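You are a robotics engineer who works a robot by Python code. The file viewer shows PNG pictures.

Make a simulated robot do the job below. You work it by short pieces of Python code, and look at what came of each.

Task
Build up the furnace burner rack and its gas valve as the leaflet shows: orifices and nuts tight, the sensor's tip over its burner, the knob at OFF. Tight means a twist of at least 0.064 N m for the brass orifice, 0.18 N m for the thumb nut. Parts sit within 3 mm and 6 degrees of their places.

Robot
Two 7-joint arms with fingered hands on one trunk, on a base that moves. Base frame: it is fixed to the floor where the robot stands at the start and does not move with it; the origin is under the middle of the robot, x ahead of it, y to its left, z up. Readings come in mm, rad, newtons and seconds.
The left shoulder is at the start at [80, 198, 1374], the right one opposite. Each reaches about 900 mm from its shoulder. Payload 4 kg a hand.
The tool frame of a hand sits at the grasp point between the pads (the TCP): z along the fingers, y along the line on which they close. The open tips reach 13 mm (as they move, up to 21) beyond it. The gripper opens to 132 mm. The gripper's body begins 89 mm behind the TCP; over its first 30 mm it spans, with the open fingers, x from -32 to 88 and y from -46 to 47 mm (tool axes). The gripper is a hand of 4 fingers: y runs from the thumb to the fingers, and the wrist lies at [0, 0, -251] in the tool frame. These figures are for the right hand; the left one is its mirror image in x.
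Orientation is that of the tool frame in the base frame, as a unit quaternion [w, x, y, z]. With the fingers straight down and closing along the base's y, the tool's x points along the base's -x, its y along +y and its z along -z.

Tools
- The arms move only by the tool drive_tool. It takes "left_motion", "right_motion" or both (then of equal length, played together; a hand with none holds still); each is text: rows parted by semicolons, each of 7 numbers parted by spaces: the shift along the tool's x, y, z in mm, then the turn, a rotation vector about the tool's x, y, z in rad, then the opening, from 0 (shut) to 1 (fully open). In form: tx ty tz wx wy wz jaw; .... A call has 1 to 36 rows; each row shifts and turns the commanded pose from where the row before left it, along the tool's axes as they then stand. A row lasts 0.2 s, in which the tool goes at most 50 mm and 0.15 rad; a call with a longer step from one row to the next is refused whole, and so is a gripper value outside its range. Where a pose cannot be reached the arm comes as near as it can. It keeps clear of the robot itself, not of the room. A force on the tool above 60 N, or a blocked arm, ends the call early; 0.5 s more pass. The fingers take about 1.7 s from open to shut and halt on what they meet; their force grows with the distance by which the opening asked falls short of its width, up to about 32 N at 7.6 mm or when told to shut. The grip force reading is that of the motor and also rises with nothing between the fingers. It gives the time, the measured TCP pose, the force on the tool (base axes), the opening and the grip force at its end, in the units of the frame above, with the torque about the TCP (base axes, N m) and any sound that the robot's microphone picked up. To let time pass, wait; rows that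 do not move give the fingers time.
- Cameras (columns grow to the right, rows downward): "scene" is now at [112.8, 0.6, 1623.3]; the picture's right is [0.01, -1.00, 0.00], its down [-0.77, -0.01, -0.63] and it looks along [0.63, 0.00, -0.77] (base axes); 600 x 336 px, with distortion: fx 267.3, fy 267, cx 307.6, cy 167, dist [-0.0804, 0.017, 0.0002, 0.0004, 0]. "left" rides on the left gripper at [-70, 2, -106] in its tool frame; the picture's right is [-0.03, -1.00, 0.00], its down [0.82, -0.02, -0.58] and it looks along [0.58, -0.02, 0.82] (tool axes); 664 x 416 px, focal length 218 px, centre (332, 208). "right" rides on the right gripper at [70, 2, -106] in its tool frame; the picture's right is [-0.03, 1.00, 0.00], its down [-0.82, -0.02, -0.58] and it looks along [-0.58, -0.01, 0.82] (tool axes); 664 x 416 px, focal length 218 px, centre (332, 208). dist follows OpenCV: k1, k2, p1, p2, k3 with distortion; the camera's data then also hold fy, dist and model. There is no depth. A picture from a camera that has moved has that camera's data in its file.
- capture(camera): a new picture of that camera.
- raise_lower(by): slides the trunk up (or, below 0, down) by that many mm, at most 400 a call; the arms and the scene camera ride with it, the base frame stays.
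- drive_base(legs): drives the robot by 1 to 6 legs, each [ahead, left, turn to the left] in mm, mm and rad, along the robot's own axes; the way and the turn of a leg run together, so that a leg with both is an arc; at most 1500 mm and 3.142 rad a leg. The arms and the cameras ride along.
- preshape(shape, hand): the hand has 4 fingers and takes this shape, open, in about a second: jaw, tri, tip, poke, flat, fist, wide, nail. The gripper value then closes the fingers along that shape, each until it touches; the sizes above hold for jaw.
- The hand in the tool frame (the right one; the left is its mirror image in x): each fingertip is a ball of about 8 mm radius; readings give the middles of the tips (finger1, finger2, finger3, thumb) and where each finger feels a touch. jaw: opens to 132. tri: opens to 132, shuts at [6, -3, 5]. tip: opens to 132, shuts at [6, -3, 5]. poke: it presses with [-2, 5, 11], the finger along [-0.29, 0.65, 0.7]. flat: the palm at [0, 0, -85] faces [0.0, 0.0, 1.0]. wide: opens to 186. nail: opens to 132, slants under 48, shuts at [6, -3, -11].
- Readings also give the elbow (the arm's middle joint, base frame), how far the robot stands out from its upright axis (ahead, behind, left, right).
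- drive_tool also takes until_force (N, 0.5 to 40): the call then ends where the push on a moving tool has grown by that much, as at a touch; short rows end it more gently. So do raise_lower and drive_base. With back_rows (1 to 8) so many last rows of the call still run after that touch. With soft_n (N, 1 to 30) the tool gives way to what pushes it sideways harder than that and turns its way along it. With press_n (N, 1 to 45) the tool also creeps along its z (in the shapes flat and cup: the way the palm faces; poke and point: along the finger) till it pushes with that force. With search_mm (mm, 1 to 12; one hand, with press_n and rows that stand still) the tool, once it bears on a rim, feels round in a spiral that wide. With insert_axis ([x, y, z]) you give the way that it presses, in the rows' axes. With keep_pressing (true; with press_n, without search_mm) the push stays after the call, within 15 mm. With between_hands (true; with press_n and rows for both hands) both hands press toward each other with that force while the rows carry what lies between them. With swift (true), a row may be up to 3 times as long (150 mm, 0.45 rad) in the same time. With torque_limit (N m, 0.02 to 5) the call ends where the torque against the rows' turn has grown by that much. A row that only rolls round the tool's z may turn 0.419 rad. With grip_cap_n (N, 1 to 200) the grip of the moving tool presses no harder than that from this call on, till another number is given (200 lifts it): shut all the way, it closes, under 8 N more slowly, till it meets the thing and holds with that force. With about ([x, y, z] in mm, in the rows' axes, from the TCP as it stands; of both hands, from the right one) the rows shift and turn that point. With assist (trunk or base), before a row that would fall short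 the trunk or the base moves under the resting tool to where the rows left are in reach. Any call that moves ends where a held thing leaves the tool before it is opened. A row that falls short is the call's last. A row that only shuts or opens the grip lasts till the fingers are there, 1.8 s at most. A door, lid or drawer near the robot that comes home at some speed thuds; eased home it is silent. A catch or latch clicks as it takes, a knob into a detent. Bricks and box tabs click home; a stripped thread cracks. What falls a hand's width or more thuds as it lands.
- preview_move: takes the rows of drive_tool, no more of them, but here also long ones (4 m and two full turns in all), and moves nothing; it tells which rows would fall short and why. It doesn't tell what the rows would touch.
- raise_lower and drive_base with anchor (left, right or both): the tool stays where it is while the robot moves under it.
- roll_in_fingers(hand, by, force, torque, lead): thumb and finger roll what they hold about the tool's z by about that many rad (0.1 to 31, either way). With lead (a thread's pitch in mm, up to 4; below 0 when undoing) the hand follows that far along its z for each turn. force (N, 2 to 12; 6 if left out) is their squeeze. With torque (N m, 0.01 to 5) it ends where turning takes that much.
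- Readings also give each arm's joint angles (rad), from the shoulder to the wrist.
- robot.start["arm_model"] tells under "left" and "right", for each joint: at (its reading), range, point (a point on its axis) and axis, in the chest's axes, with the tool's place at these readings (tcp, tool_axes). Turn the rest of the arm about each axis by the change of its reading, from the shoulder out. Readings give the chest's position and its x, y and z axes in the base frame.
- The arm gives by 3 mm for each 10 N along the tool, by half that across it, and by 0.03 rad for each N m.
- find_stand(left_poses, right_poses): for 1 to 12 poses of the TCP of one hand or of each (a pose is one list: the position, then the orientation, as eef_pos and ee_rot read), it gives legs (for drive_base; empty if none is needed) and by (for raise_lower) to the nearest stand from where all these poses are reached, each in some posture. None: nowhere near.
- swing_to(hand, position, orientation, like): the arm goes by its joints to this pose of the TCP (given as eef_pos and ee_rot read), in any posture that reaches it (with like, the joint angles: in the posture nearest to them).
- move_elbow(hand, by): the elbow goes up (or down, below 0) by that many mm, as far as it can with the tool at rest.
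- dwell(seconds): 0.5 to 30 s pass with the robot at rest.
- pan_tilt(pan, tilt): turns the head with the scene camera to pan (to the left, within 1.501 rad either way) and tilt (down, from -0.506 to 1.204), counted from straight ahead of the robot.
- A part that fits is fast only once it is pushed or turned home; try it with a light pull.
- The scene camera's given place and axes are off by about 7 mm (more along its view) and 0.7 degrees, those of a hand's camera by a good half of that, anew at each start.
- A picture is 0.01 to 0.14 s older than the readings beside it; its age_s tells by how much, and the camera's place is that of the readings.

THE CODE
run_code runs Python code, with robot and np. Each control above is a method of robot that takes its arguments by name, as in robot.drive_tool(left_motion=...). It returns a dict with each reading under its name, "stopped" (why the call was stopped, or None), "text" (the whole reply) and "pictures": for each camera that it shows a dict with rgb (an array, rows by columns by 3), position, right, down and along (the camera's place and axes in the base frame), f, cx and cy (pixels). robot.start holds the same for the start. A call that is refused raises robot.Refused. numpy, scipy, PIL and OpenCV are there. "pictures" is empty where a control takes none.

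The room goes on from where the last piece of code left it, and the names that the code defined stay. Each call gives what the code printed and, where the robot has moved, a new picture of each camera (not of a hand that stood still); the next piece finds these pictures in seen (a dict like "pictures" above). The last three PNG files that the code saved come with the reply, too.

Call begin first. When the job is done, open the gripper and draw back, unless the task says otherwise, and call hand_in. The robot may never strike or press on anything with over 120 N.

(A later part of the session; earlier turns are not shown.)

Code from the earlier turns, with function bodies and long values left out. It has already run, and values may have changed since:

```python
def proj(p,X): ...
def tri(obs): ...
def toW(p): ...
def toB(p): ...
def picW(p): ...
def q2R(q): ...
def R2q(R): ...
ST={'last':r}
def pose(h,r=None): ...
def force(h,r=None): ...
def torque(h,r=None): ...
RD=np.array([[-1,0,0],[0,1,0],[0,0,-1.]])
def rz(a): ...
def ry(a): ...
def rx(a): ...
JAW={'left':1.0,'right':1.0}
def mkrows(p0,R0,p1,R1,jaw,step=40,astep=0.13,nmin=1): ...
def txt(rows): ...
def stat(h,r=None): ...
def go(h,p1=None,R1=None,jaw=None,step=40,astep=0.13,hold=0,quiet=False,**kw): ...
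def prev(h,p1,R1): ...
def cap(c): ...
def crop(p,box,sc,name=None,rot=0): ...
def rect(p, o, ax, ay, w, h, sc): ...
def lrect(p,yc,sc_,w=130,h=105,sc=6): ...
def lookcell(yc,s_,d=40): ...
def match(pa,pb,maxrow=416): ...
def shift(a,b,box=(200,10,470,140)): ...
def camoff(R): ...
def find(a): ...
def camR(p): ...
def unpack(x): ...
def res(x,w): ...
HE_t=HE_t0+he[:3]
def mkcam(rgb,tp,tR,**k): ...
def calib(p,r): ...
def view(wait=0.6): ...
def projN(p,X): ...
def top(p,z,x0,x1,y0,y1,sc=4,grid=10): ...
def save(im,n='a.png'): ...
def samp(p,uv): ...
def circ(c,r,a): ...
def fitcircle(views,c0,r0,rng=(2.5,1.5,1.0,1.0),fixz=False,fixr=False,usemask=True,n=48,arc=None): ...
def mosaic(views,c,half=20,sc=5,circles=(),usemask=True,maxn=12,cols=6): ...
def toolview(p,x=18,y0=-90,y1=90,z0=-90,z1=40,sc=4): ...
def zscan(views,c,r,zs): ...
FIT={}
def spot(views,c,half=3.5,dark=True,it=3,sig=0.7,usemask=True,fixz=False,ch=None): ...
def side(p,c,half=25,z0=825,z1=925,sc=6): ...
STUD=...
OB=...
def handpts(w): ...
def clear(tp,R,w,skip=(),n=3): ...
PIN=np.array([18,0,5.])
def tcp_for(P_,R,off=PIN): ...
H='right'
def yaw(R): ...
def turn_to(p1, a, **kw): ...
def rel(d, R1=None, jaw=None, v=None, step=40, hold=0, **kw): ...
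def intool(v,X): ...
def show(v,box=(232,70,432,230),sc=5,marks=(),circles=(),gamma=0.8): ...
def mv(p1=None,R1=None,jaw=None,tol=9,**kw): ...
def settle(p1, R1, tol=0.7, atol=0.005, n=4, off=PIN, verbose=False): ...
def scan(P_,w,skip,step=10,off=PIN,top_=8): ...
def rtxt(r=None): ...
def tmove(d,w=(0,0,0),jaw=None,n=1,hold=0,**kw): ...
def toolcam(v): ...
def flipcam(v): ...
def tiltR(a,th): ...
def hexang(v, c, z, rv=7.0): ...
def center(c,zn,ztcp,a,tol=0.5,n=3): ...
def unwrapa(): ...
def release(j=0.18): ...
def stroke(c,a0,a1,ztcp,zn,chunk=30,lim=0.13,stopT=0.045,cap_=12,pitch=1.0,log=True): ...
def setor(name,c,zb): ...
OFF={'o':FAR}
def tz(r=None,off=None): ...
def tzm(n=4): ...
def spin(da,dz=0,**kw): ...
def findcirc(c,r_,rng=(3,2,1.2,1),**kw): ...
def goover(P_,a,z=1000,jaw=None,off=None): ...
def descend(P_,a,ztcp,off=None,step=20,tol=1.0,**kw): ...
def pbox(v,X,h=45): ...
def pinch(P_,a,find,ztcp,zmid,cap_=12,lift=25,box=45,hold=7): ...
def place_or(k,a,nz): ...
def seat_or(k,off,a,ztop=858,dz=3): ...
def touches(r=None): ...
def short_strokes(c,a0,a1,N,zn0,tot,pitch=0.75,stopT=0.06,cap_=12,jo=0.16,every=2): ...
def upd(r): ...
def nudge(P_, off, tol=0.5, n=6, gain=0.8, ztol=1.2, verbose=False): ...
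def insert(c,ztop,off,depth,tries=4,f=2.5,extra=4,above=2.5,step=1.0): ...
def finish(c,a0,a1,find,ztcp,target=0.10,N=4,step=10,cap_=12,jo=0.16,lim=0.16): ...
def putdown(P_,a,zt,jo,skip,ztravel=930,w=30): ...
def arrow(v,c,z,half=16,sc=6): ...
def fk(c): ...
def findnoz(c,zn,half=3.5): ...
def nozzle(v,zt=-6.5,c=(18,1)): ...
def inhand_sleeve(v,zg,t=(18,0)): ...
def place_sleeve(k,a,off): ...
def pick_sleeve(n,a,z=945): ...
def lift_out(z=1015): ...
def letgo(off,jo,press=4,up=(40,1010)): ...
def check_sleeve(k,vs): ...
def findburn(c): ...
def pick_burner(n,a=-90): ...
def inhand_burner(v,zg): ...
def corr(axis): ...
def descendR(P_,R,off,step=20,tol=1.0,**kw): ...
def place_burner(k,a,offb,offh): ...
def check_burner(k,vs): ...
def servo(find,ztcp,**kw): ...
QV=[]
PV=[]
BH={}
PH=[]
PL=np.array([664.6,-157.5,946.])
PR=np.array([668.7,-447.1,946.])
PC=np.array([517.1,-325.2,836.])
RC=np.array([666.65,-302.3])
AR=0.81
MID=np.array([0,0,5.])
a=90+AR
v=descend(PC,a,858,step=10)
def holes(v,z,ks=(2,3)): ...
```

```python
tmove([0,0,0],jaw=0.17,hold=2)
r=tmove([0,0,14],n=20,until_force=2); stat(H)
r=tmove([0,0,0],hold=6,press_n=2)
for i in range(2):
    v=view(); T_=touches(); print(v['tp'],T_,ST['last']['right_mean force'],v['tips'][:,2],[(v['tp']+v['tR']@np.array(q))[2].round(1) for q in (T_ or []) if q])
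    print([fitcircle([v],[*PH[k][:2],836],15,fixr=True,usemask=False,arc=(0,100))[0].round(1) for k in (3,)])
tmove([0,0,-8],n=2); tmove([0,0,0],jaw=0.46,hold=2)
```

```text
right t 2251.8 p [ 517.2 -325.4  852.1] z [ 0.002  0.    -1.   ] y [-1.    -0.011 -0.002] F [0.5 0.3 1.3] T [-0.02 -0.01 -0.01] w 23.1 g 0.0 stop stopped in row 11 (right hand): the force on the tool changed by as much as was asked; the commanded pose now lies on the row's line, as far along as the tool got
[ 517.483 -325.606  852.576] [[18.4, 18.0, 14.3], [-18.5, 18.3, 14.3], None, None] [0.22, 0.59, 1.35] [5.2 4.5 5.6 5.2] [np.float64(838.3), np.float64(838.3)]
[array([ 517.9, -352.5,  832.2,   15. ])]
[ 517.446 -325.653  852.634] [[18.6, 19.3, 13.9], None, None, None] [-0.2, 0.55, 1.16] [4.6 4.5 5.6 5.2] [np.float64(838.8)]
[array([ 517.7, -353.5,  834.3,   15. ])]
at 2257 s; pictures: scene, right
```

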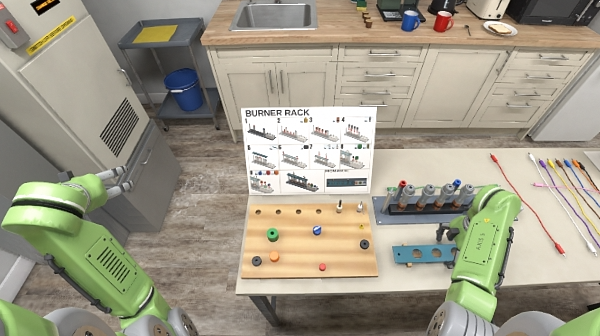

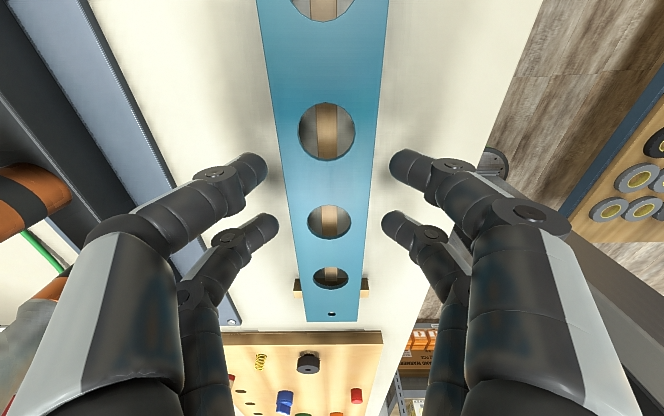

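```python
R=rz(a)@RD
v=settle([*PC[:2],856],R,tol=0.6,atol=0.005,off=MID,verbose=True)
r=tmove([0,0,v['tp'][2]-841],n=5,until_force=4); stat(H)
v,e=nudge([*PC[:2],836],MID,tol=0.7,ztol=0.6,n=3,verbose=True); print(touches())
r=tmove([0,0,0],jaw=0.33,hold=4,grip_cap_n=30); r=tmove([0,0,0],jaw=0,hold=6); v=view(); zg=v['tp'][2]; print(zg,touches(),ST['last']['right_gripper_force'],ST['last']['right_grip_width'],ST['last']['right_mean force'])
r=tmove([0,0,-12],n=6); v=view(); print(touches(),tzm(3),torque(H))
def inhand_plate(v,zt):
    f=flipcam(v); out=[]
    for x_,r_ in ((30,15),(-30,15),(-90,15),(-145,3.7)):
        c,e,k=fitcircle([f],[-x_,0,-zt],r_,rng=(3,2,1.2,1),fixz=True,fixr=True,usemask=False,arc=(0,110)); out.append(c); 
    return f,np.array(out)
f,hs=inhand_plate(v,zg-836); print(hs)
save(show(f,(232,90,432,380),4,circles=hs))
```

```text
settle [ 0.4 -0.3 -3.2] [ 0.2 -1.1 -7.1]
  settle [-0.5 -0.1 -0.4] [-0.3  0.   1.5]
right t 2259.6 p [ 518.4 -325.   840.3] z [ 0.  0. -1.] y [-1.    -0.013  0.   ] F [-0.5 -0.5 -0.1] T [-0.04 -0.03  0.02] w 60.1 g 0.1 stop None
  nudge [-0.8  0.   0.4]
  nudge [-0.8  0.   0.4]
  nudge [-0.4 -0.1 -0.8]
  nudge [-0.4 -0.1 -0.8]
None
840.5311313281773 [[18.3, 25.9, 4.4], [-18.2, 26.6, 4.3], [-18.2, -25.4, 4.3], [18.0, -25.8, 4.2]] 30.1 46.8 [0.09, 0.13, -0.28]
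[[18.0, 27.1, 5.9], [-18.1, 26.3, 4.7], [-17.9, -26.0, 3.2], [17.7, -26.0, 4.5]] (0.017, array([ 0.3, -0.2,  1.2])) [0.006 0.021 0.05 ]
[[-28.59    0.558  -4.531  15.   ]
 [ 31.801   0.256  -4.531  15.   ]
 [ 91.795   0.184  -4.531  15.   ]
 [147.08   -0.026  -4.531   3.7  ]]
at 2271 s; pictures: scene, right, a.png
```

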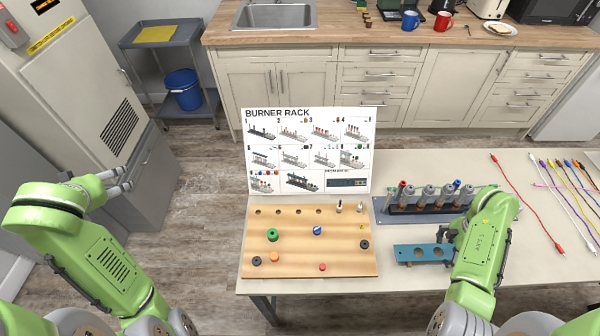

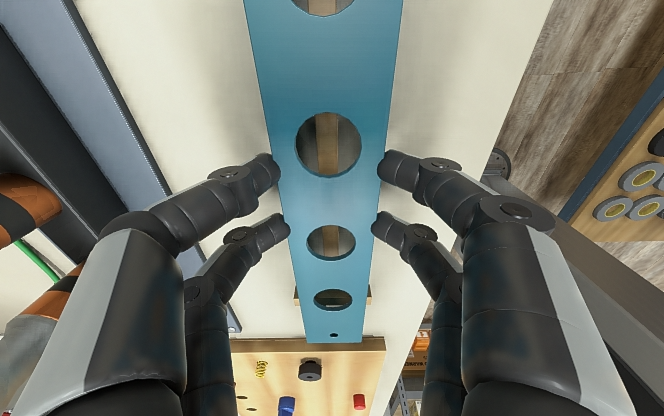

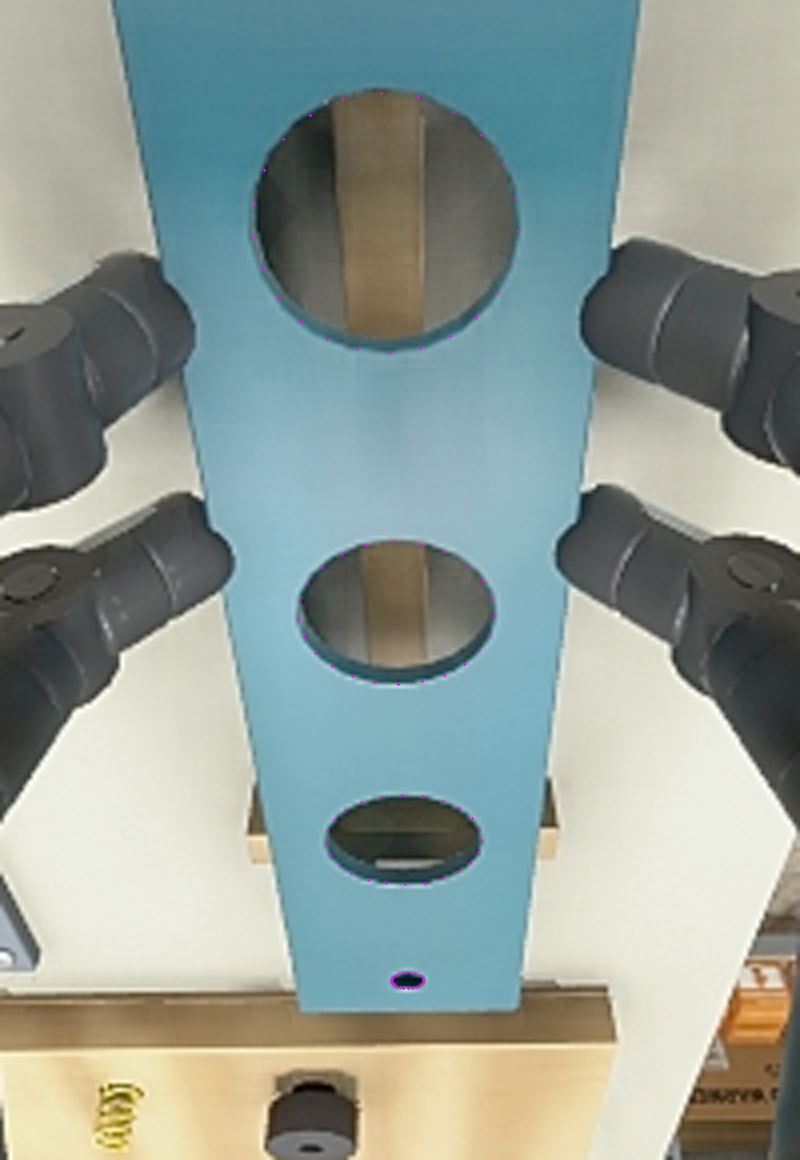

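```python
mv([525,-322,930],R,step=20); mv([580,-312,995],R,step=20); mv([*RC,995],R,step=20)
v=view(); f,hs=inhand_plate(v,4.2); print(hs)
def plate_pose(v):
    f,hs=inhand_plate(v,4.2); xs=np.array([30,-30,-90,-145.]); w=np.array([1,1,0.7,0.4])
    X_=-hs[:,0]; k,b=np.polyfit(xs,hs[:,1],1,w=w)
    # scale tells the height
    sc,x0=np.polyfit(xs,X_-HE_t[0],1,w=w); zt=HE_t[2]+(4.2-HE_t[2])/sc; xc=HE_t[0]+x0/sc
    return np.array([xc,b,zt]),k
offp,kp=plate_pose(v); print(offp,kp)
Rp=rz(a)@RD@rz(-np.degrees(kp))
tg=np.array([*RC,974.])-Rp@offp
rel(tg-v['tp'],Rp,v=v,step=8); v=settle(tg,Rp,tol=0.6,atol=0.004,off=offp,verbose=True,n=5)
def plate_err(v,offp,kp):
    E=[]
    for xs,T_ in ((-145,PL),(0,RC),(145,PR)):
        q=v['tp']+v['tR']@(offp+[xs,kp*xs,0]); E.append([*(np.array(T_[:2])-q[:2]),q[2]])
    return np.array(E).round(1)
print(plate_err(v,offp,kp))
save(show(v,(232,90,432,380),4,marks=[BH[k] for k in(1,2,3)]+[[*PL[:2],966]]))
```

```text
[[-28.818   0.478  -4.2    15.   ]
 [ 31.256   0.349  -4.2    15.   ]
 [ 91.145   0.32   -4.2    15.   ]
 [146.184   0.018  -4.2     3.7  ]]
[-1.213  0.422  4.211] 0.0019348948899200736
  settle [-1.5 -0.3  0.3] [ 1.3  0.1 -4. ]
  settle [ 0.2 -0.2 -0.7] [-3.1 -1.4 -0.3]
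[[  0.2  -0.4 975.1]
 [  0.2  -0.2 974.7]
 [  0.2  -0.  974.2]]
at 2278 s; pictures: scene, right, a.png
```

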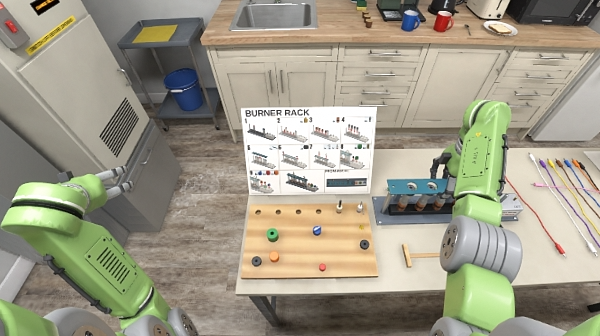

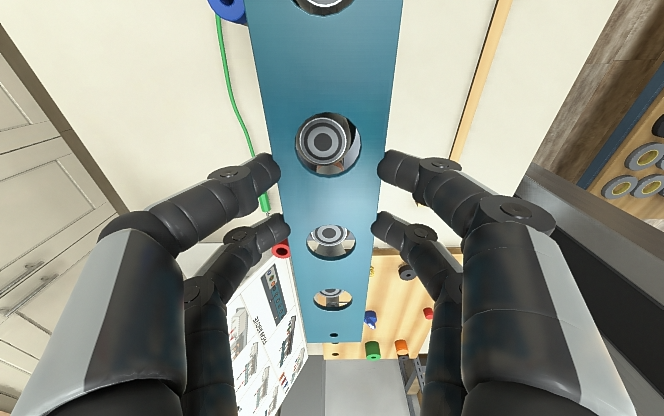

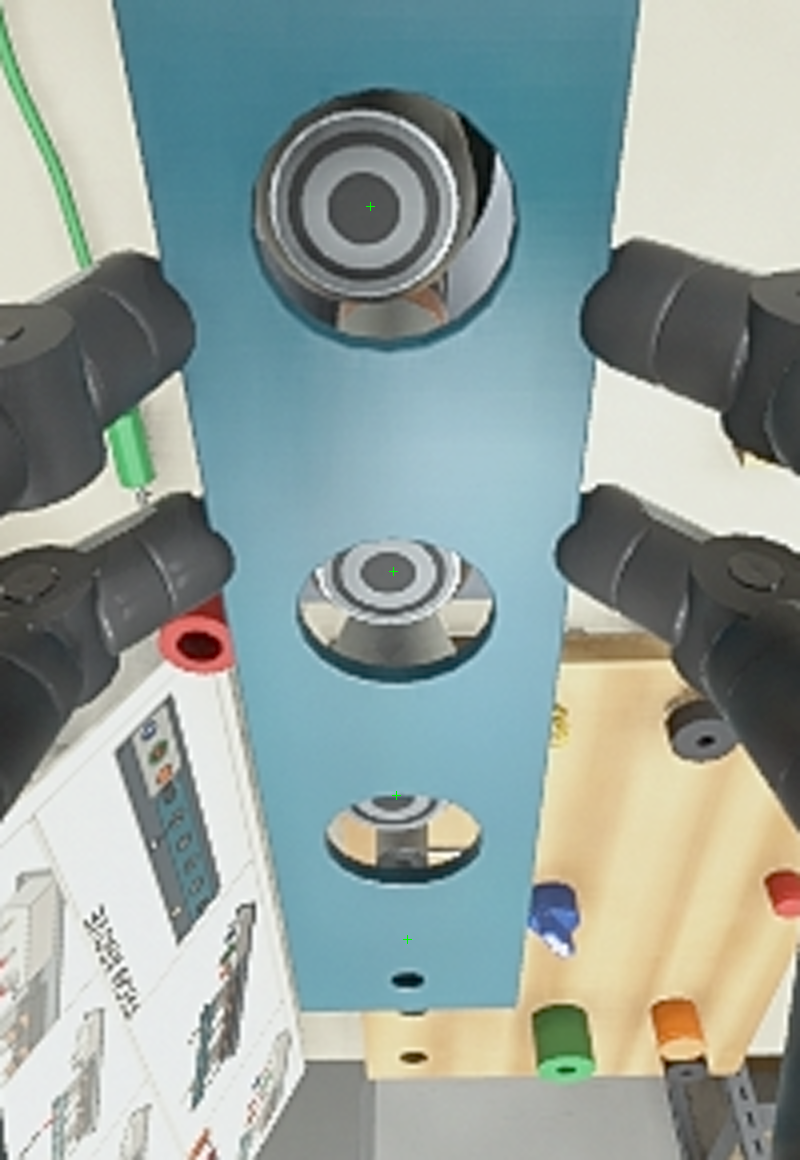

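```python
def headerr(v):
    out=[]
    for k in (2,3):
        x=fitcircle([v],BH[k],4.4,rng=(2.5,1.5,1),fixz=True,fixr=True,usemask=False)[0]; out.append(x[:2]-BH[k][:2])
    return np.mean(out,0)
print(headerr(v))
rel([0.7,-0.1,-3],v=v); v=view(); print(plate_err(v,offp,kp),headerr(v))
r=tmove([0,0,26],n=26,until_force=3); stat(H)
v=view(); print(plate_err(v,offp,kp),headerr(v),tzm(3),torque(H),touches())
save(show(v,(232,90,432,380),4))
```

```text
[0.79 0.33]
[[ -0.5  -0.6 971.5]
 [ -0.5  -0.4 971. ]
 [ -0.5  -0.3 970.5]] [0.823 0.169]
right t 2285.0 p [ 666.3 -302.7  953.1] z [-0.     0.002 -1.   ] y [-1.    -0.017  0.   ] F [-0.  -1.   0.2] T [-0.02  0.02  0.  ] w 47.2 g 30.0 stop stopped in row 26 (right hand): the force on the tool changed by as much as was asked; the commanded pose now lies on the row's line, as far along as the tool got
[[ -0.1  -1.5 950.3]
 [ -0.1  -1.3 949.9]
 [ -0.1  -1.1 949.5]] [-0.08  -0.081] (-0.037, array([ 0.6, -0.1,  0.4])) [-0.014  0.018 -0.06 ] [[18.2, 26.3, 4.9], [-18.3, 26.1, 4.5], [-17.5, -26.5, 3.8], [18.3, -26.1, 4.4]]
at 2287 s; pictures: scene, right, a.png
```

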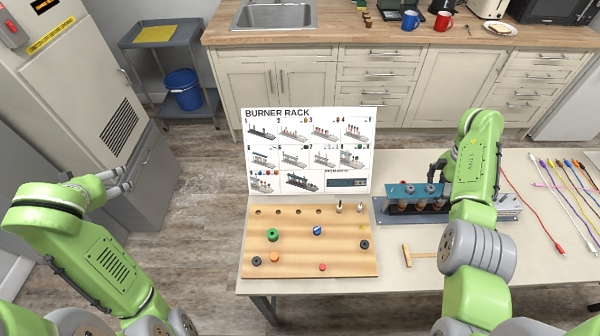

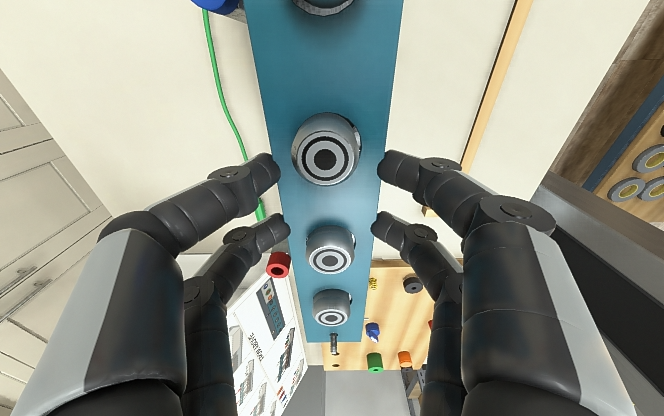

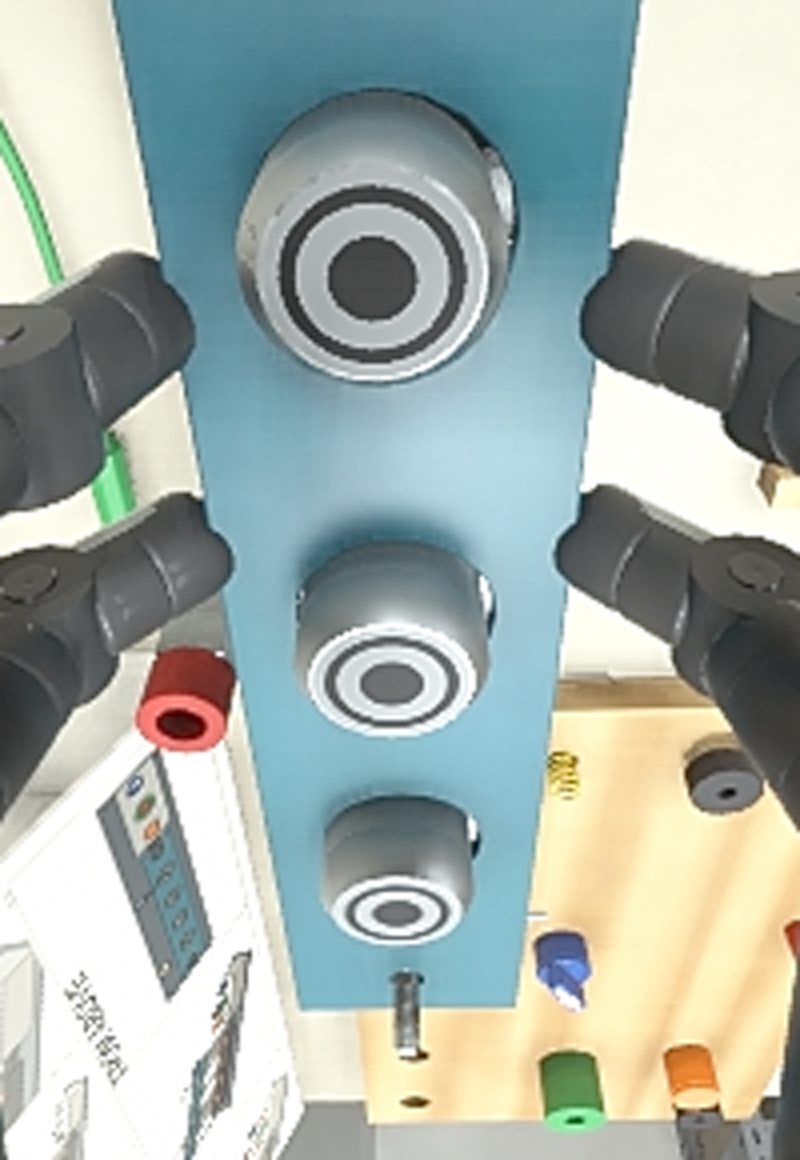

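```python
tmove([0,0,0],hold=6,press_n=3); v=view(); print(plate_err(v,offp,kp),ST['last']['right_mean force'])
tmove([0,0,0],jaw=0.48,hold=4); print(touches())
tmove([0,0,-60],n=6)
upd(robot.preshape(shape='tip',hand='right')); JAW[H]=1; OFF['o']=PIN
QV=[]
for p_,a_ in [([660,-390,1025],90),([660,-240,1025],90),([690,-190,1020],0),([690,-410,1020],0),([660,-380,1020],-90),([660,-220,1020],-90)]:
    turn_to(p_,a_,jaw=1); QV.append(view())
for k in STUD:
    x,e,n_=fitcircle(QV,[*STUD[k][:2],965],4.4,rng=(3,2,1.2,1)); BH[k]=x[:3]; print(k,x.round(1),e,n_,(x[:2]-STUD[k][:2]).round(1))
save(np.vstack([mosaic(QV,[*c[:2],949],30,4) for c in (PL,PR)]))
for n in('N1','N2'): print(n,scan([*FIT[n+'i'][:2],844.5],36,(n,),10,PIN,8))
for c in(PL,PR): print([(a_,clear(tcp_for([*c[:2],957],rz(a_)@RD),rz(a_)@RD,36,('PL','PLt','PR','PRt'),1)[0]) for a_ in range(-180,180,15)])
```

```text
[[ -0.3  -1.5 950.1]
 [ -0.3  -1.3 949.7]
 [ -0.2  -1.1 949.4]] [-0.05, 0.22, 1.24]
None
1 [ 666.8 -211.7  964.1    4.5] 0.3 5 [1.2 0.5]
2 [ 667.  -272.7  964.3    4.5] 0.43 5 [ 0.5 -0.4]
3 [ 668.6 -332.2  964.5    4.5] 0.32 5 [1.2 0. ]
4 [ 667.2 -392.9  964.7    4.4] 0.29 5 [-0.8 -0.6]
N1 [(110, (34.7, 'orange')), (100, (34.5, 'orange')), (120, (30.4, 'orange')), (90, (28.9, 'coil')), (130, (25.9, 'orange')), (80, (24.5, 'coil')), (140, (20.2, 'orange')), (70, (19.9, 'orange'))]
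N2 [(-170, (39.8, 'sent11')), (170, (39.7, 'sent11')), (-180, (39.7, 'sent11')), (160, (39.5, 'sent11')), (-160, (39.5, 'sent11')), (-150, (37.0, 'spring')), (150, (34.6, 'spring')), (-140, (31.1, 'spring'))]
[(-180, (-1.3, 'bu1t')), (-165, (0.8, 'bu1t')), (-150, (-4.4, 'bu1t')), (-135, (-11.3, 'bu1t')), (-120, (-11.4, 'bu1t')), (-105, (-2.4, 'bu1t')), (-90, (8.8, 'bu1t')), (-75, (-0.9, 'bu1t')), (-60, (-10.4, 'bu1t')), (-45, (-11.3, 'bu1t')), (-30, (-5.7, 'bu1t')), (-15, (1.5, 'bu1t')), (0, (-1.3, 'bu1t')), (15, (0.8, 'bu1t')), (30, (7.1, 'bu1t')), (45, (15.4, 'bu1t')), (60, (23.7, 'bu1')), (75, (29.9, 'bu1')), (90, (35.9, 'bu1')), (105, (30.7, 'bu1')), (120, (24.6, 'bu1')), (135, (16.6, 'bu1t')), (150, (8.2, 'bu1t')), (165, (1.5, 'bu1t'))]
[(-180, (-1.2, 'bu4t')), (-165, (1.0, 'bu4t')), (-150, (7.4, 'bu4t')), (-135, (15.7, 'bu4t')), (-120, (23.9, 'bu4')), (-105, (30.1, 'bu4')), (-90, (36.1, 'bu4')), (-75, (30.7, 'bu4')), (-60, (24.5, 'bu4')), (-45, (16.5, 'bu4t')), (-30, (8.1, 'bu4t')), (-15, (1.5, 'bu4t')), (0, (-1.2, 'bu4t')), (15, (1.0, 'bu4t')), (30, (-4.6, 'bu4t')), (45, (-11.3, 'bu4t')), (60, (-11.3, 'bu4t')), (75, (-2.2, 'bu4t')), (90, (9.1, 'bu4t')), (105, (-1.1, 'bu4t')), (120, (-10.5, 'bu4t')), (135, (-11.3, 'bu4t')), (150, (-5.5, 'bu4t')), (165, (1.5, 'bu4t'))]
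at 2310 s; pictures: scene, right, a.png
```

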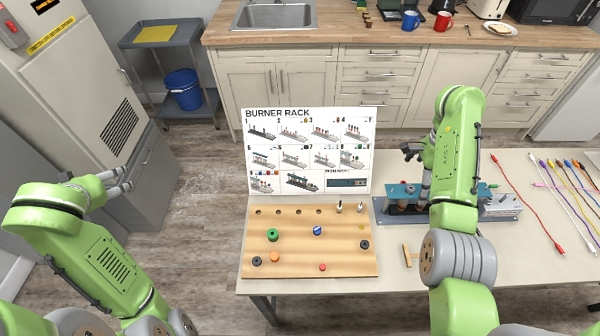

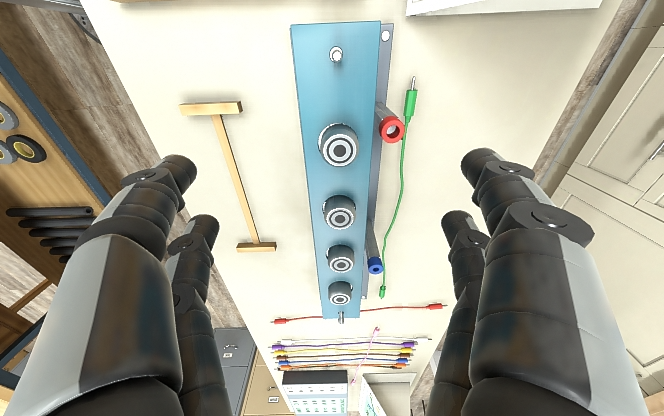

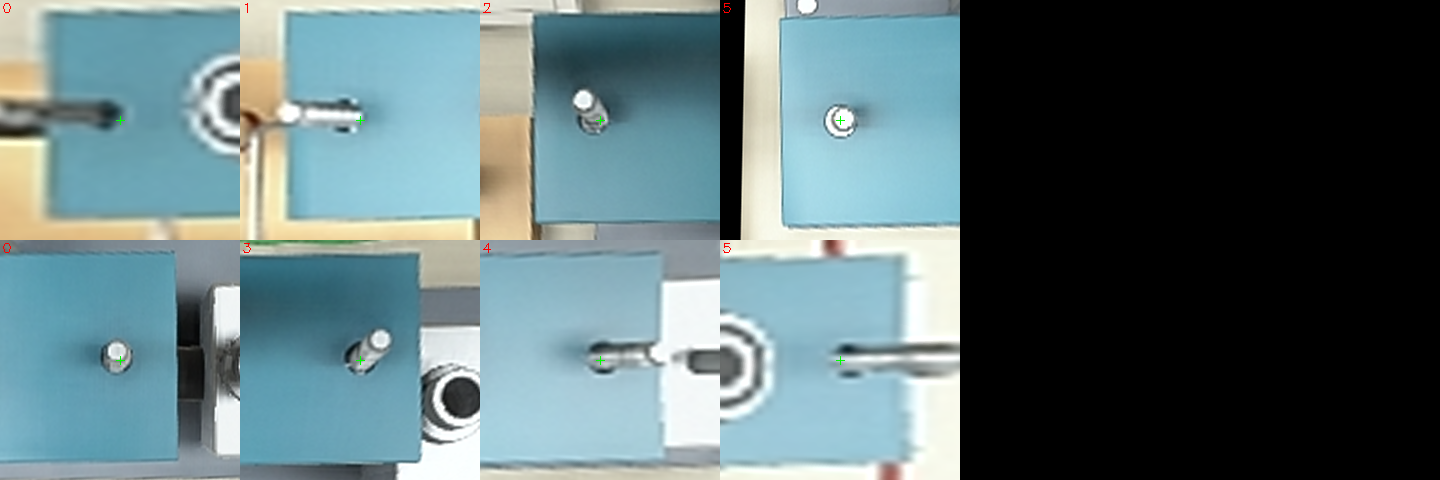

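```python
def findhole(c,r_,half=4):
    def f(v):
        x=spot([v],c,half,fixz=True,usemask=False,sig=r_/2)[0]
        return fitcircle([v],x,r_,rng=(1.5,1),fixz=True,fixr=True,usemask=False)[0][:3]
    return f
def polyang(v,c,n=12,ra=13.2):
    best=[]
    for a_ in np.arange(0,360/n,1.):
        s=0
        for k in range(n):
            b=np.radians(a_+360/n*k); nn=np.array([np.cos(b),np.sin(b),0]); t=np.array([-nn[1],nn[0],0])
            Q=np.array(c)+np.array([-3,-2.5,2.5,3])[:,None]*t
            s+=np.linalg.norm(samp(v,projN(v,Q+nn*(ra+0.4)))-samp(v,projN(v,Q+nn*(ra-0.4))),axis=-1).mean()
        best.append(s)
    return int(np.argmax(best))
c=np.array([*FIT['N1i'][:2],849.5]); a=105
goover([600,60],60,z=1020,jaw=0.27)
R=goover(c,a,z=950)
v=descend(c,a,890,step=30); x=findhole(c,3.4)(v); print(x,c,ST['last']['right_grip_width'])
save(top(v,849.5,x[0]-20,x[0]+20,x[1]-20,x[1]+20,16,0),'b.png')
```

```text
[492.046 237.081 849.5  ] [492.872 236.952 849.5  ] 35.2
at 2322 s; pictures: scene, right, b.png
```

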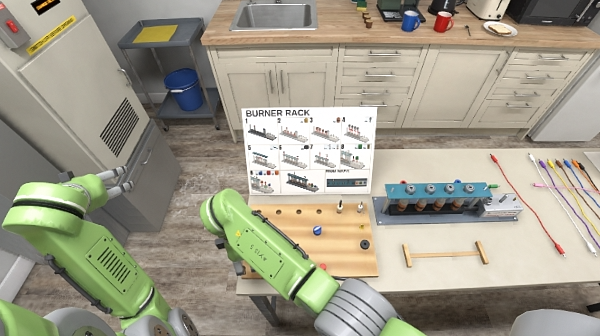

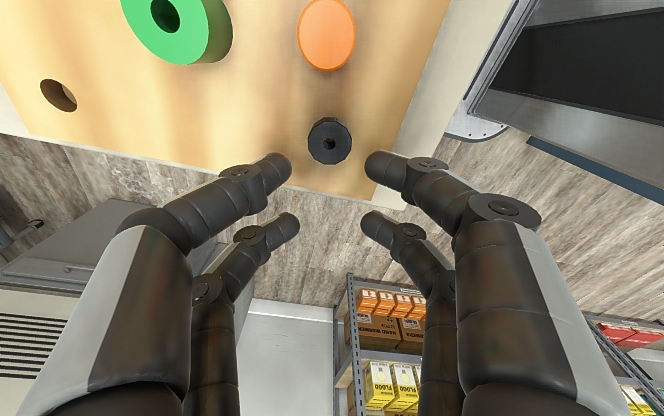

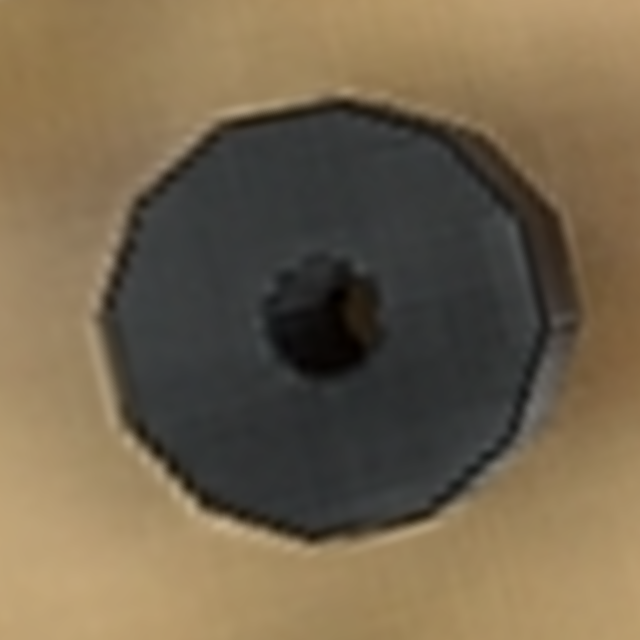

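```python
def findnut(c): return findcirc(c,13.7,arc=(0,105))
def inhand_nut(v,zg):
    f=flipcam(v)
    x,e,k=fitcircle([f],[-18,0,849.5-zg],13.7,fixz=True,fixr=True,usemask=False,arc=(0,60),n=96)
    h,e3,k=fitcircle([f],x[:3],3.6,fixz=True,fixr=True,usemask=False,rng=(1.5,1),arc=(60,180))
    b,e2,k=fitcircle([f],[x[0],x[1],834.3-zg],13.7,fixz=True,fixr=True,usemask=False,arc=(120,180),rng=(2,1.2,1),n=96)
    print('top',x.round(1),e,'hole',h.round(1),e3,'bottom',b.round(1),e2); save(show(f,(278,110,378,210),8,circles=[x,b,h]),'c.png')
    return np.array([-(x[0]+b[0])/2,(x[1]+b[1])/2,zg-834.3])
v,t,zg=pinch(c,a,findnut(c),852.3,875,cap_=14,box=55,lift=48); OB.pop('N1')
off=inhand_nut(v,zg); print(off)
```

```text
servo [491.3 236.9 849.5] [-0.3 -0.2] 0.3
touch None
grip 14.2 [[17.3, 14.3, 5.1], None, None, [18.3, -13.0, 5.7]] [486.535 254.011 852.561]
[[18.6, 13.8, 4.8], None, None, [18.5, -12.6, 5.2]] 13.8
top [-17.2   0.4  -3.1  13.7] 0.2 hole [-16.9   0.3  -3.1   3.6] 0.19 bottom [-15.8   0.4 -18.3  13.7] 0.37
[16.483  0.402 18.261]
at 2332 s; pictures: scene, right, a.png, c.png
```

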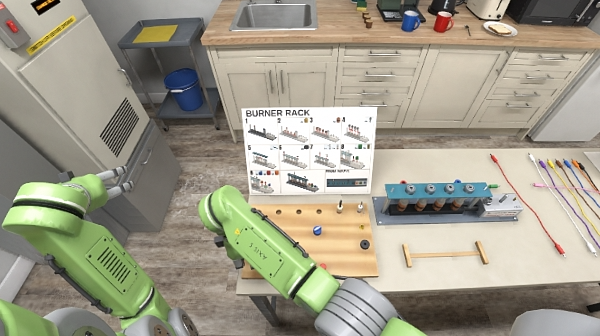

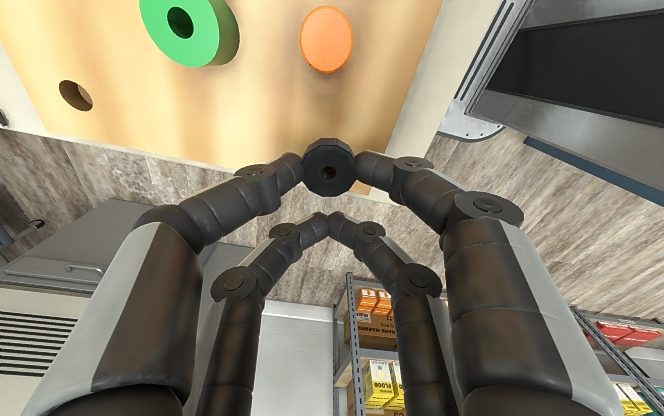

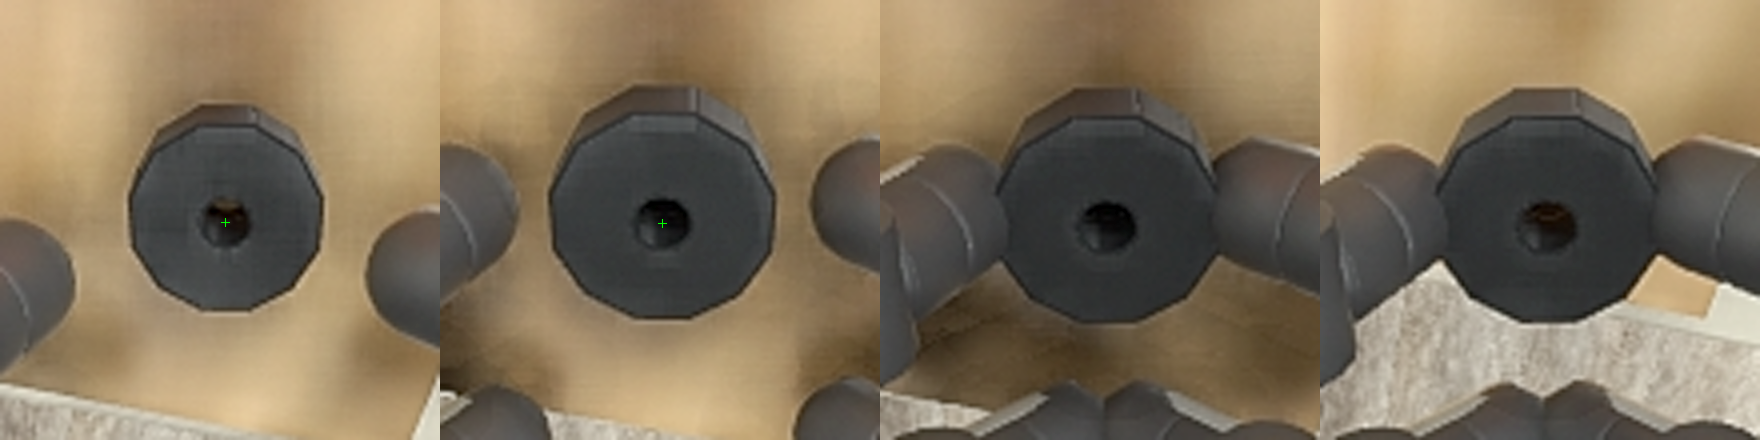

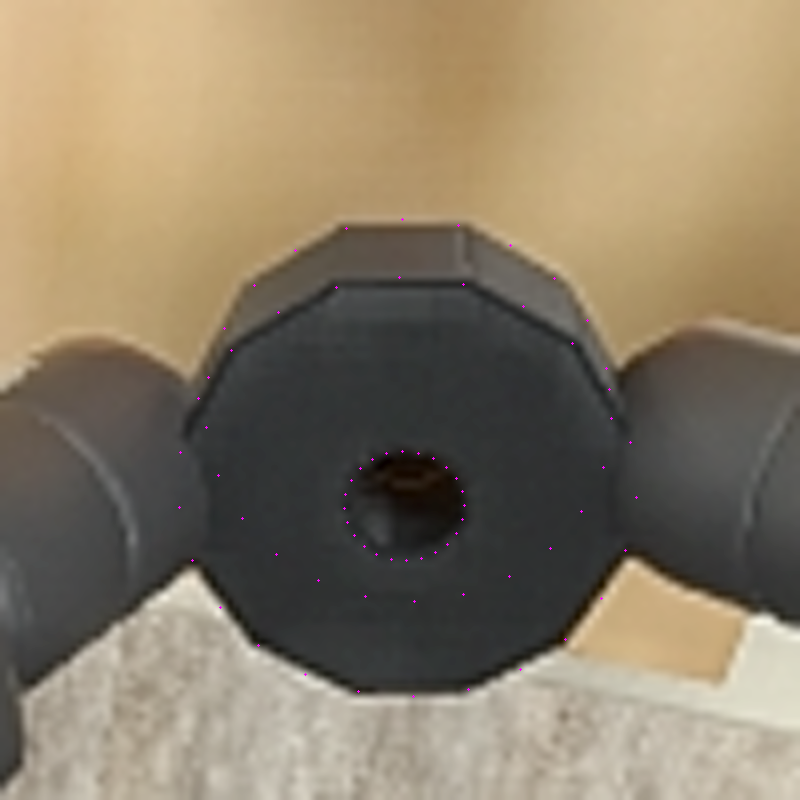

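```python
off=np.array([17.1,0.35,18.3])
def place_nut(c,a,off):
    R=goover(c,a,z=1010,off=off)
    v=descend(c,a,966+off[2]+16,off=off,step=10)
    x=fitcircle([v],[*c[:2],966],2.2,rng=(2,1.2,1),fixz=True,fixr=True,usemask=False); print(x,intool(v,x[0][:3]))
    im=show(v,(278,100,378,200),6,marks=[[*c[:2],966],[*c[:2],949.7]])
    v,ok=insert(c,966,off,4,extra=12,tries=4)
    save(np.hstack([im,show(v,(278,100,378,200),6)]),'b.png'); return v,ok
p0,R0=pose(H); mv([p0[0],p0[1],950],R0); mv([590,60,1010],R0)
v,ok=place_nut(PL,150,off); print(ok)
```

```text
(array([ 665.559, -158.004,  966.   ,    2.2  ]), 0.18, 1) [17.647  0.373 34.788]
try 0 e [ 1.3  0.2 -0.4] bottom [ 663.6 -156.8  952.7] F [-1.2 -1.4  1.2] True
True
at 2350 s; pictures: scene, right, b.png
```

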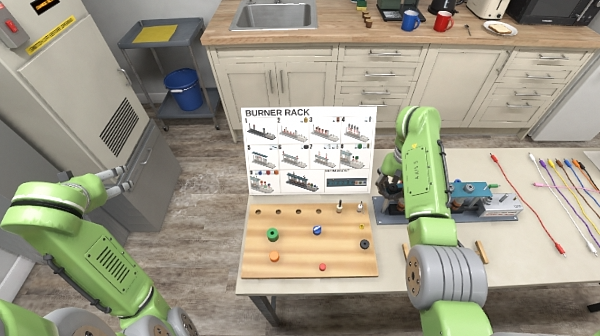

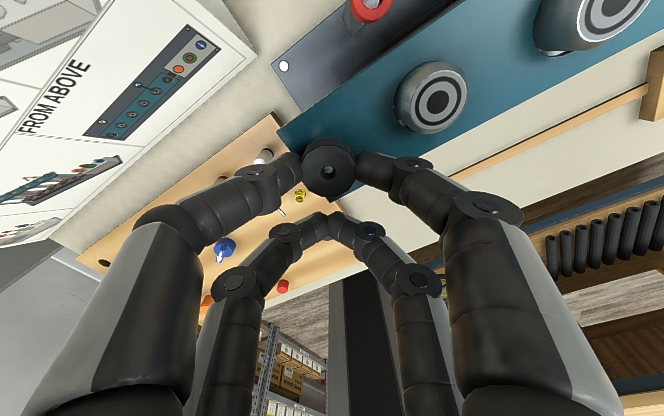

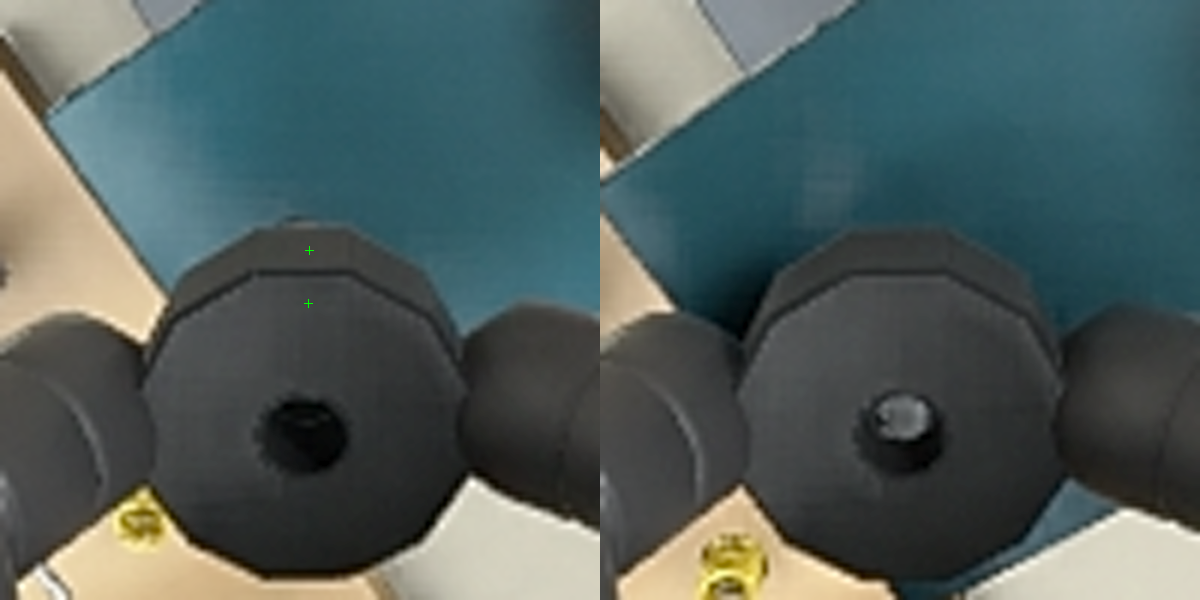

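```python
def nut_strokes(c,a0,a1,N,tot,first=False,cap_=10,chunk=40,stopT=0.09,jo=0.27,z0=967.9):
    for i in range(N):
        zt=z0-1.0*tot/360
        if not(first and i==0):
            release(jo); t1=touches(); r=spin(unwrapa()-a0); t2=touches(r)
            if t1 or t2: print('open touch',t1,t2)
            v,x,t=servo(findnut(np.array([*c[:2],zt])),zt+3.4,tol=0.7,n=2); print('  at',x.round(1),t.round(1))
            tmove([0,0,0],jaw=0,hold=6,grip_cap_n=cap_)
        while unwrapa()>a1+2:
            aa=unwrapa(); d=min(chunk,aa-a1); r=spin(d,d/360,torque_limit=0.2,rate=0.1); T,F=tzm(2); tot+=aa-unwrapa()
            print('tot %.0f a %.0f T %.3f F %s'%(tot,unwrapa(),T,F),r['stopped'] or '',[k for k,q in enumerate(touches() or []) if q])
            if T>stopT or r['stopped'] or np.linalg.norm(F)>12: return tot,True
    return tot,False
r=tmove([0,0,0],hold=8,press_n=2.5); v=view(); print('bottom',v['tp']+v['tR']@off)
totL,done=nut_strokes(PL,150,30,4,0,first=True,chunk=60); print(done)
v=view(); save(show(v,(278,100,378,200),6))
```

```text
bottom [ 663.88  -156.919  952.604]
tot 60 a 90 T 0.055 F [ 1.2 -0.3 -1.8]  [0, 3]
tot 119 a 31 T 0.021 F [ 1.5 -0.8 -2.2]  [0, 3]
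  at [ 664.  -155.9  967.6] [17.7 -0.   3.2]
tot 179 a 90 T 0.031 F [-2.  -0.5 -0.2]  [0, 3]
tot 239 a 30 T 0.024 F [-1.7 -1.7 -0.3]  [0, 3]
  at [ 663.9 -156.4  967.2] [17.8  0.   2.4]
tot 299 a 90 T 0.050 F [-1.  -2.  -0.2]  [0, 3]
tot 359 a 30 T 0.028 F [-1.5  0.4  0.5]  [0, 3]
  at [ 664.4 -156.3  966.9] [18.1 -0.4  2.9]
tot 419 a 90 T 0.032 F [-2.6 -1.8 -0.6]  [0, 3]
tot 479 a 30 T 0.070 F [-2.5  1.1 -0.2]  [0, 3]
False
at 2408 s; pictures: scene, right, a.png
```

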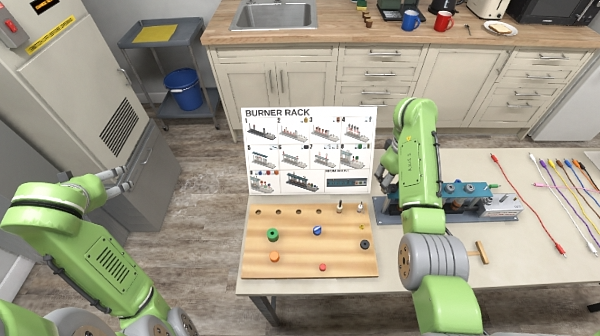

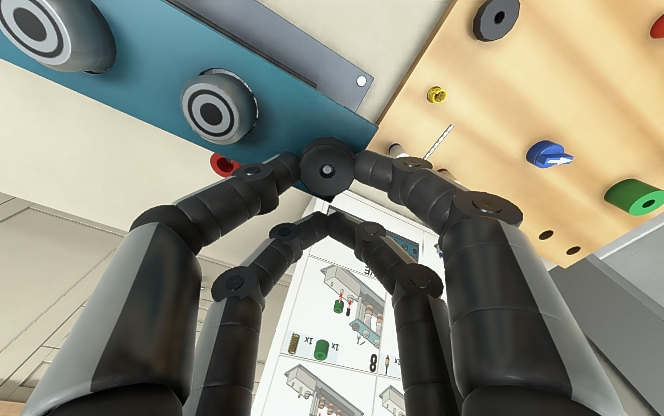

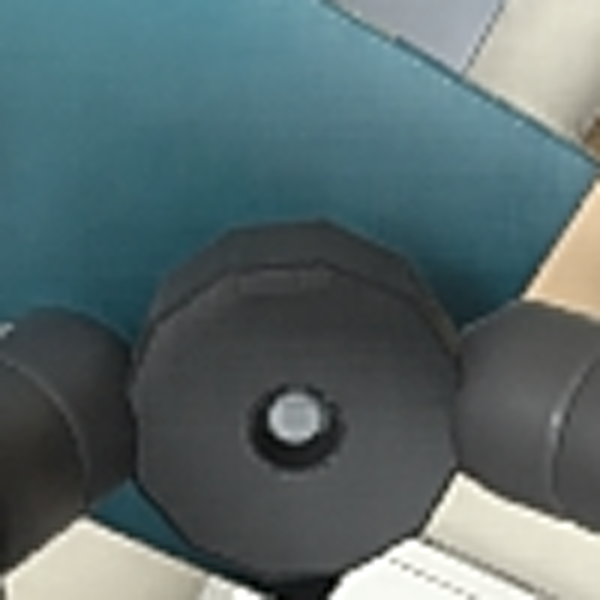

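```python
totL,done=nut_strokes(PL,150,30,7,totL,chunk=40,stopT=0.1); print(done)
v=view(); save(show(v,(278,100,378,200),6))
```

```text
at [ 663.1 -156.7  966.6] [17.8 -0.3  3.6]
tot 519 a 110 T 0.003 F [-0.3 -0.4  0.4]  [0, 3]
tot 559 a 70 T 0.030 F [-2.2 -0.2 -0.8]  [0, 3]
tot 599 a 30 T 0.041 F [-2.1  1.2  0.6]  [0, 3]
  at [ 663.  -156.6  966.2] [17.9  0.1  3.9]
tot 638 a 110 T 0.031 F [2.2 0.9 0.1]  [0, 3]
tot 678 a 70 T 0.011 F [ 2.3 -0.8  0.6]  [0, 3]
tot 718 a 30 T -0.005 F [-1.5 -2.2  0.1]  [0, 3]
  at [ 663.5 -155.4  965.9] [18.5  0.   3.8]
tot 758 a 110 T 0.036 F [-0.6 -1.4 -0.2]  [0, 3]
tot 798 a 70 T 0.023 F [-2.6 -2.3 -0.2]  [0, 3]
tot 838 a 30 T 0.016 F [-5.1 -2.2 -0. ]  [0, 3]
  at [ 663.3 -156.5  965.6] [17.8 -0.1  3.5]
tot 877 a 110 T 0.038 F [-0.5  0.7  0.6]  [0, 3]
tot 918 a 70 T 0.040 F [-2.2 -0.6 -0.6]  [0, 3]
tot 957 a 30 T 0.021 F [-2.5 -1.6  0.4]  [0, 3]
  at [ 663.5 -155.9  965.2] [17.7 -0.   3.4]
tot 997 a 110 T 0.030 F [ 0.2 -2.3 -0.2]  [0, 3]
tot 1037 a 70 T 0.046 F [-3.4 -2.5  0.4]  [0, 3]
tot 1077 a 30 T 0.002 F [-4.6 -2.4 -0.8]  [0, 3]
  at [ 664.3 -156.9  964.9] [18.5 -0.   4. ]
tot 1117 a 110 T 0.024 F [ 0.  -1.5  0.1]  [0, 3]
tot 1157 a 70 T 0.047 F [-3.  -2.4 -0.3]  [0, 3]
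tot 1197 a 30 T 0.011 F [-4.6 -1.9 -0.8]  [0, 3]
  at [ 664.1 -156.5  964.6] [18.1  0.5  3.1]
tot 1237 a 110 T 0.021 F [-2.6 -1.1 -0.2]  [0, 3]
tot 1277 a 70 T 0.030 F [-0.9 -0.3  0.3]  [0, 3]
tot 1317 a 30 T 0.009 F [-0.4 -2.3  0.3]  [0, 3]
False
at 2537 s; pictures: scene, a.png
```

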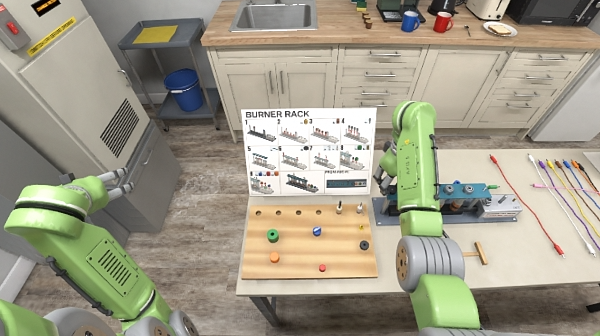

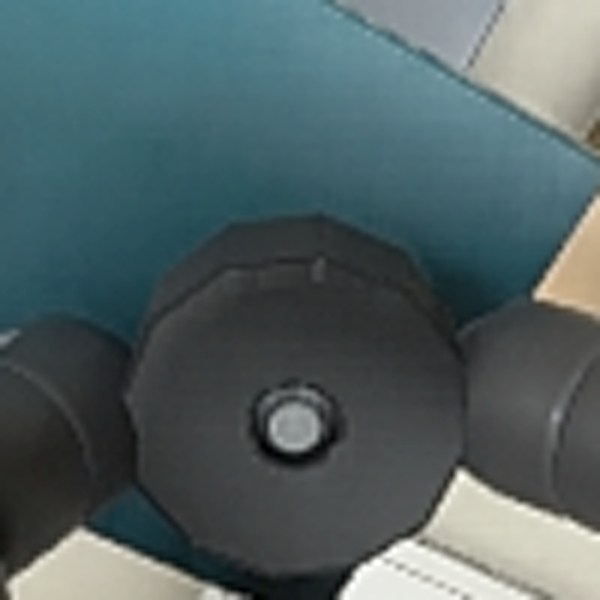

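```python
def nutheight(c,zt,angles=(30,90,150)):
    release(0.27); vs=[]
    for a_ in angles:
        spin(unwrapa()-a_); vs.append(view())
    x,e,k=fitcircle(vs,[*c[:2],zt],13.7,usemask=False,arc=(0,60),n=96); 
    b=fitcircle(vs,[*x[:2],x[2]-12],13.7,usemask=False,arc=(125,180),n=96,fixr=True)
    print('top',x.round(2),e,k,'lower edge',b,'tcp',[u['tp'][2].round(1) for u in vs]); return x,vs
x,vs=nutheight(PL,964.5)
save(np.hstack([show(u,(278,100,378,200),5,circles=[x]) for u in vs]))
```

```text
top [ 664.73 -157.05  964.35   14.01] 0.31 3 lower edge (array([ 664.815, -157.48 ,  955.506,   13.7  ]), 0.27, 3) tcp [np.float64(968.6), np.float64(967.7), np.float64(967.6)]
at 2545 s; pictures: scene, right, a.png
```

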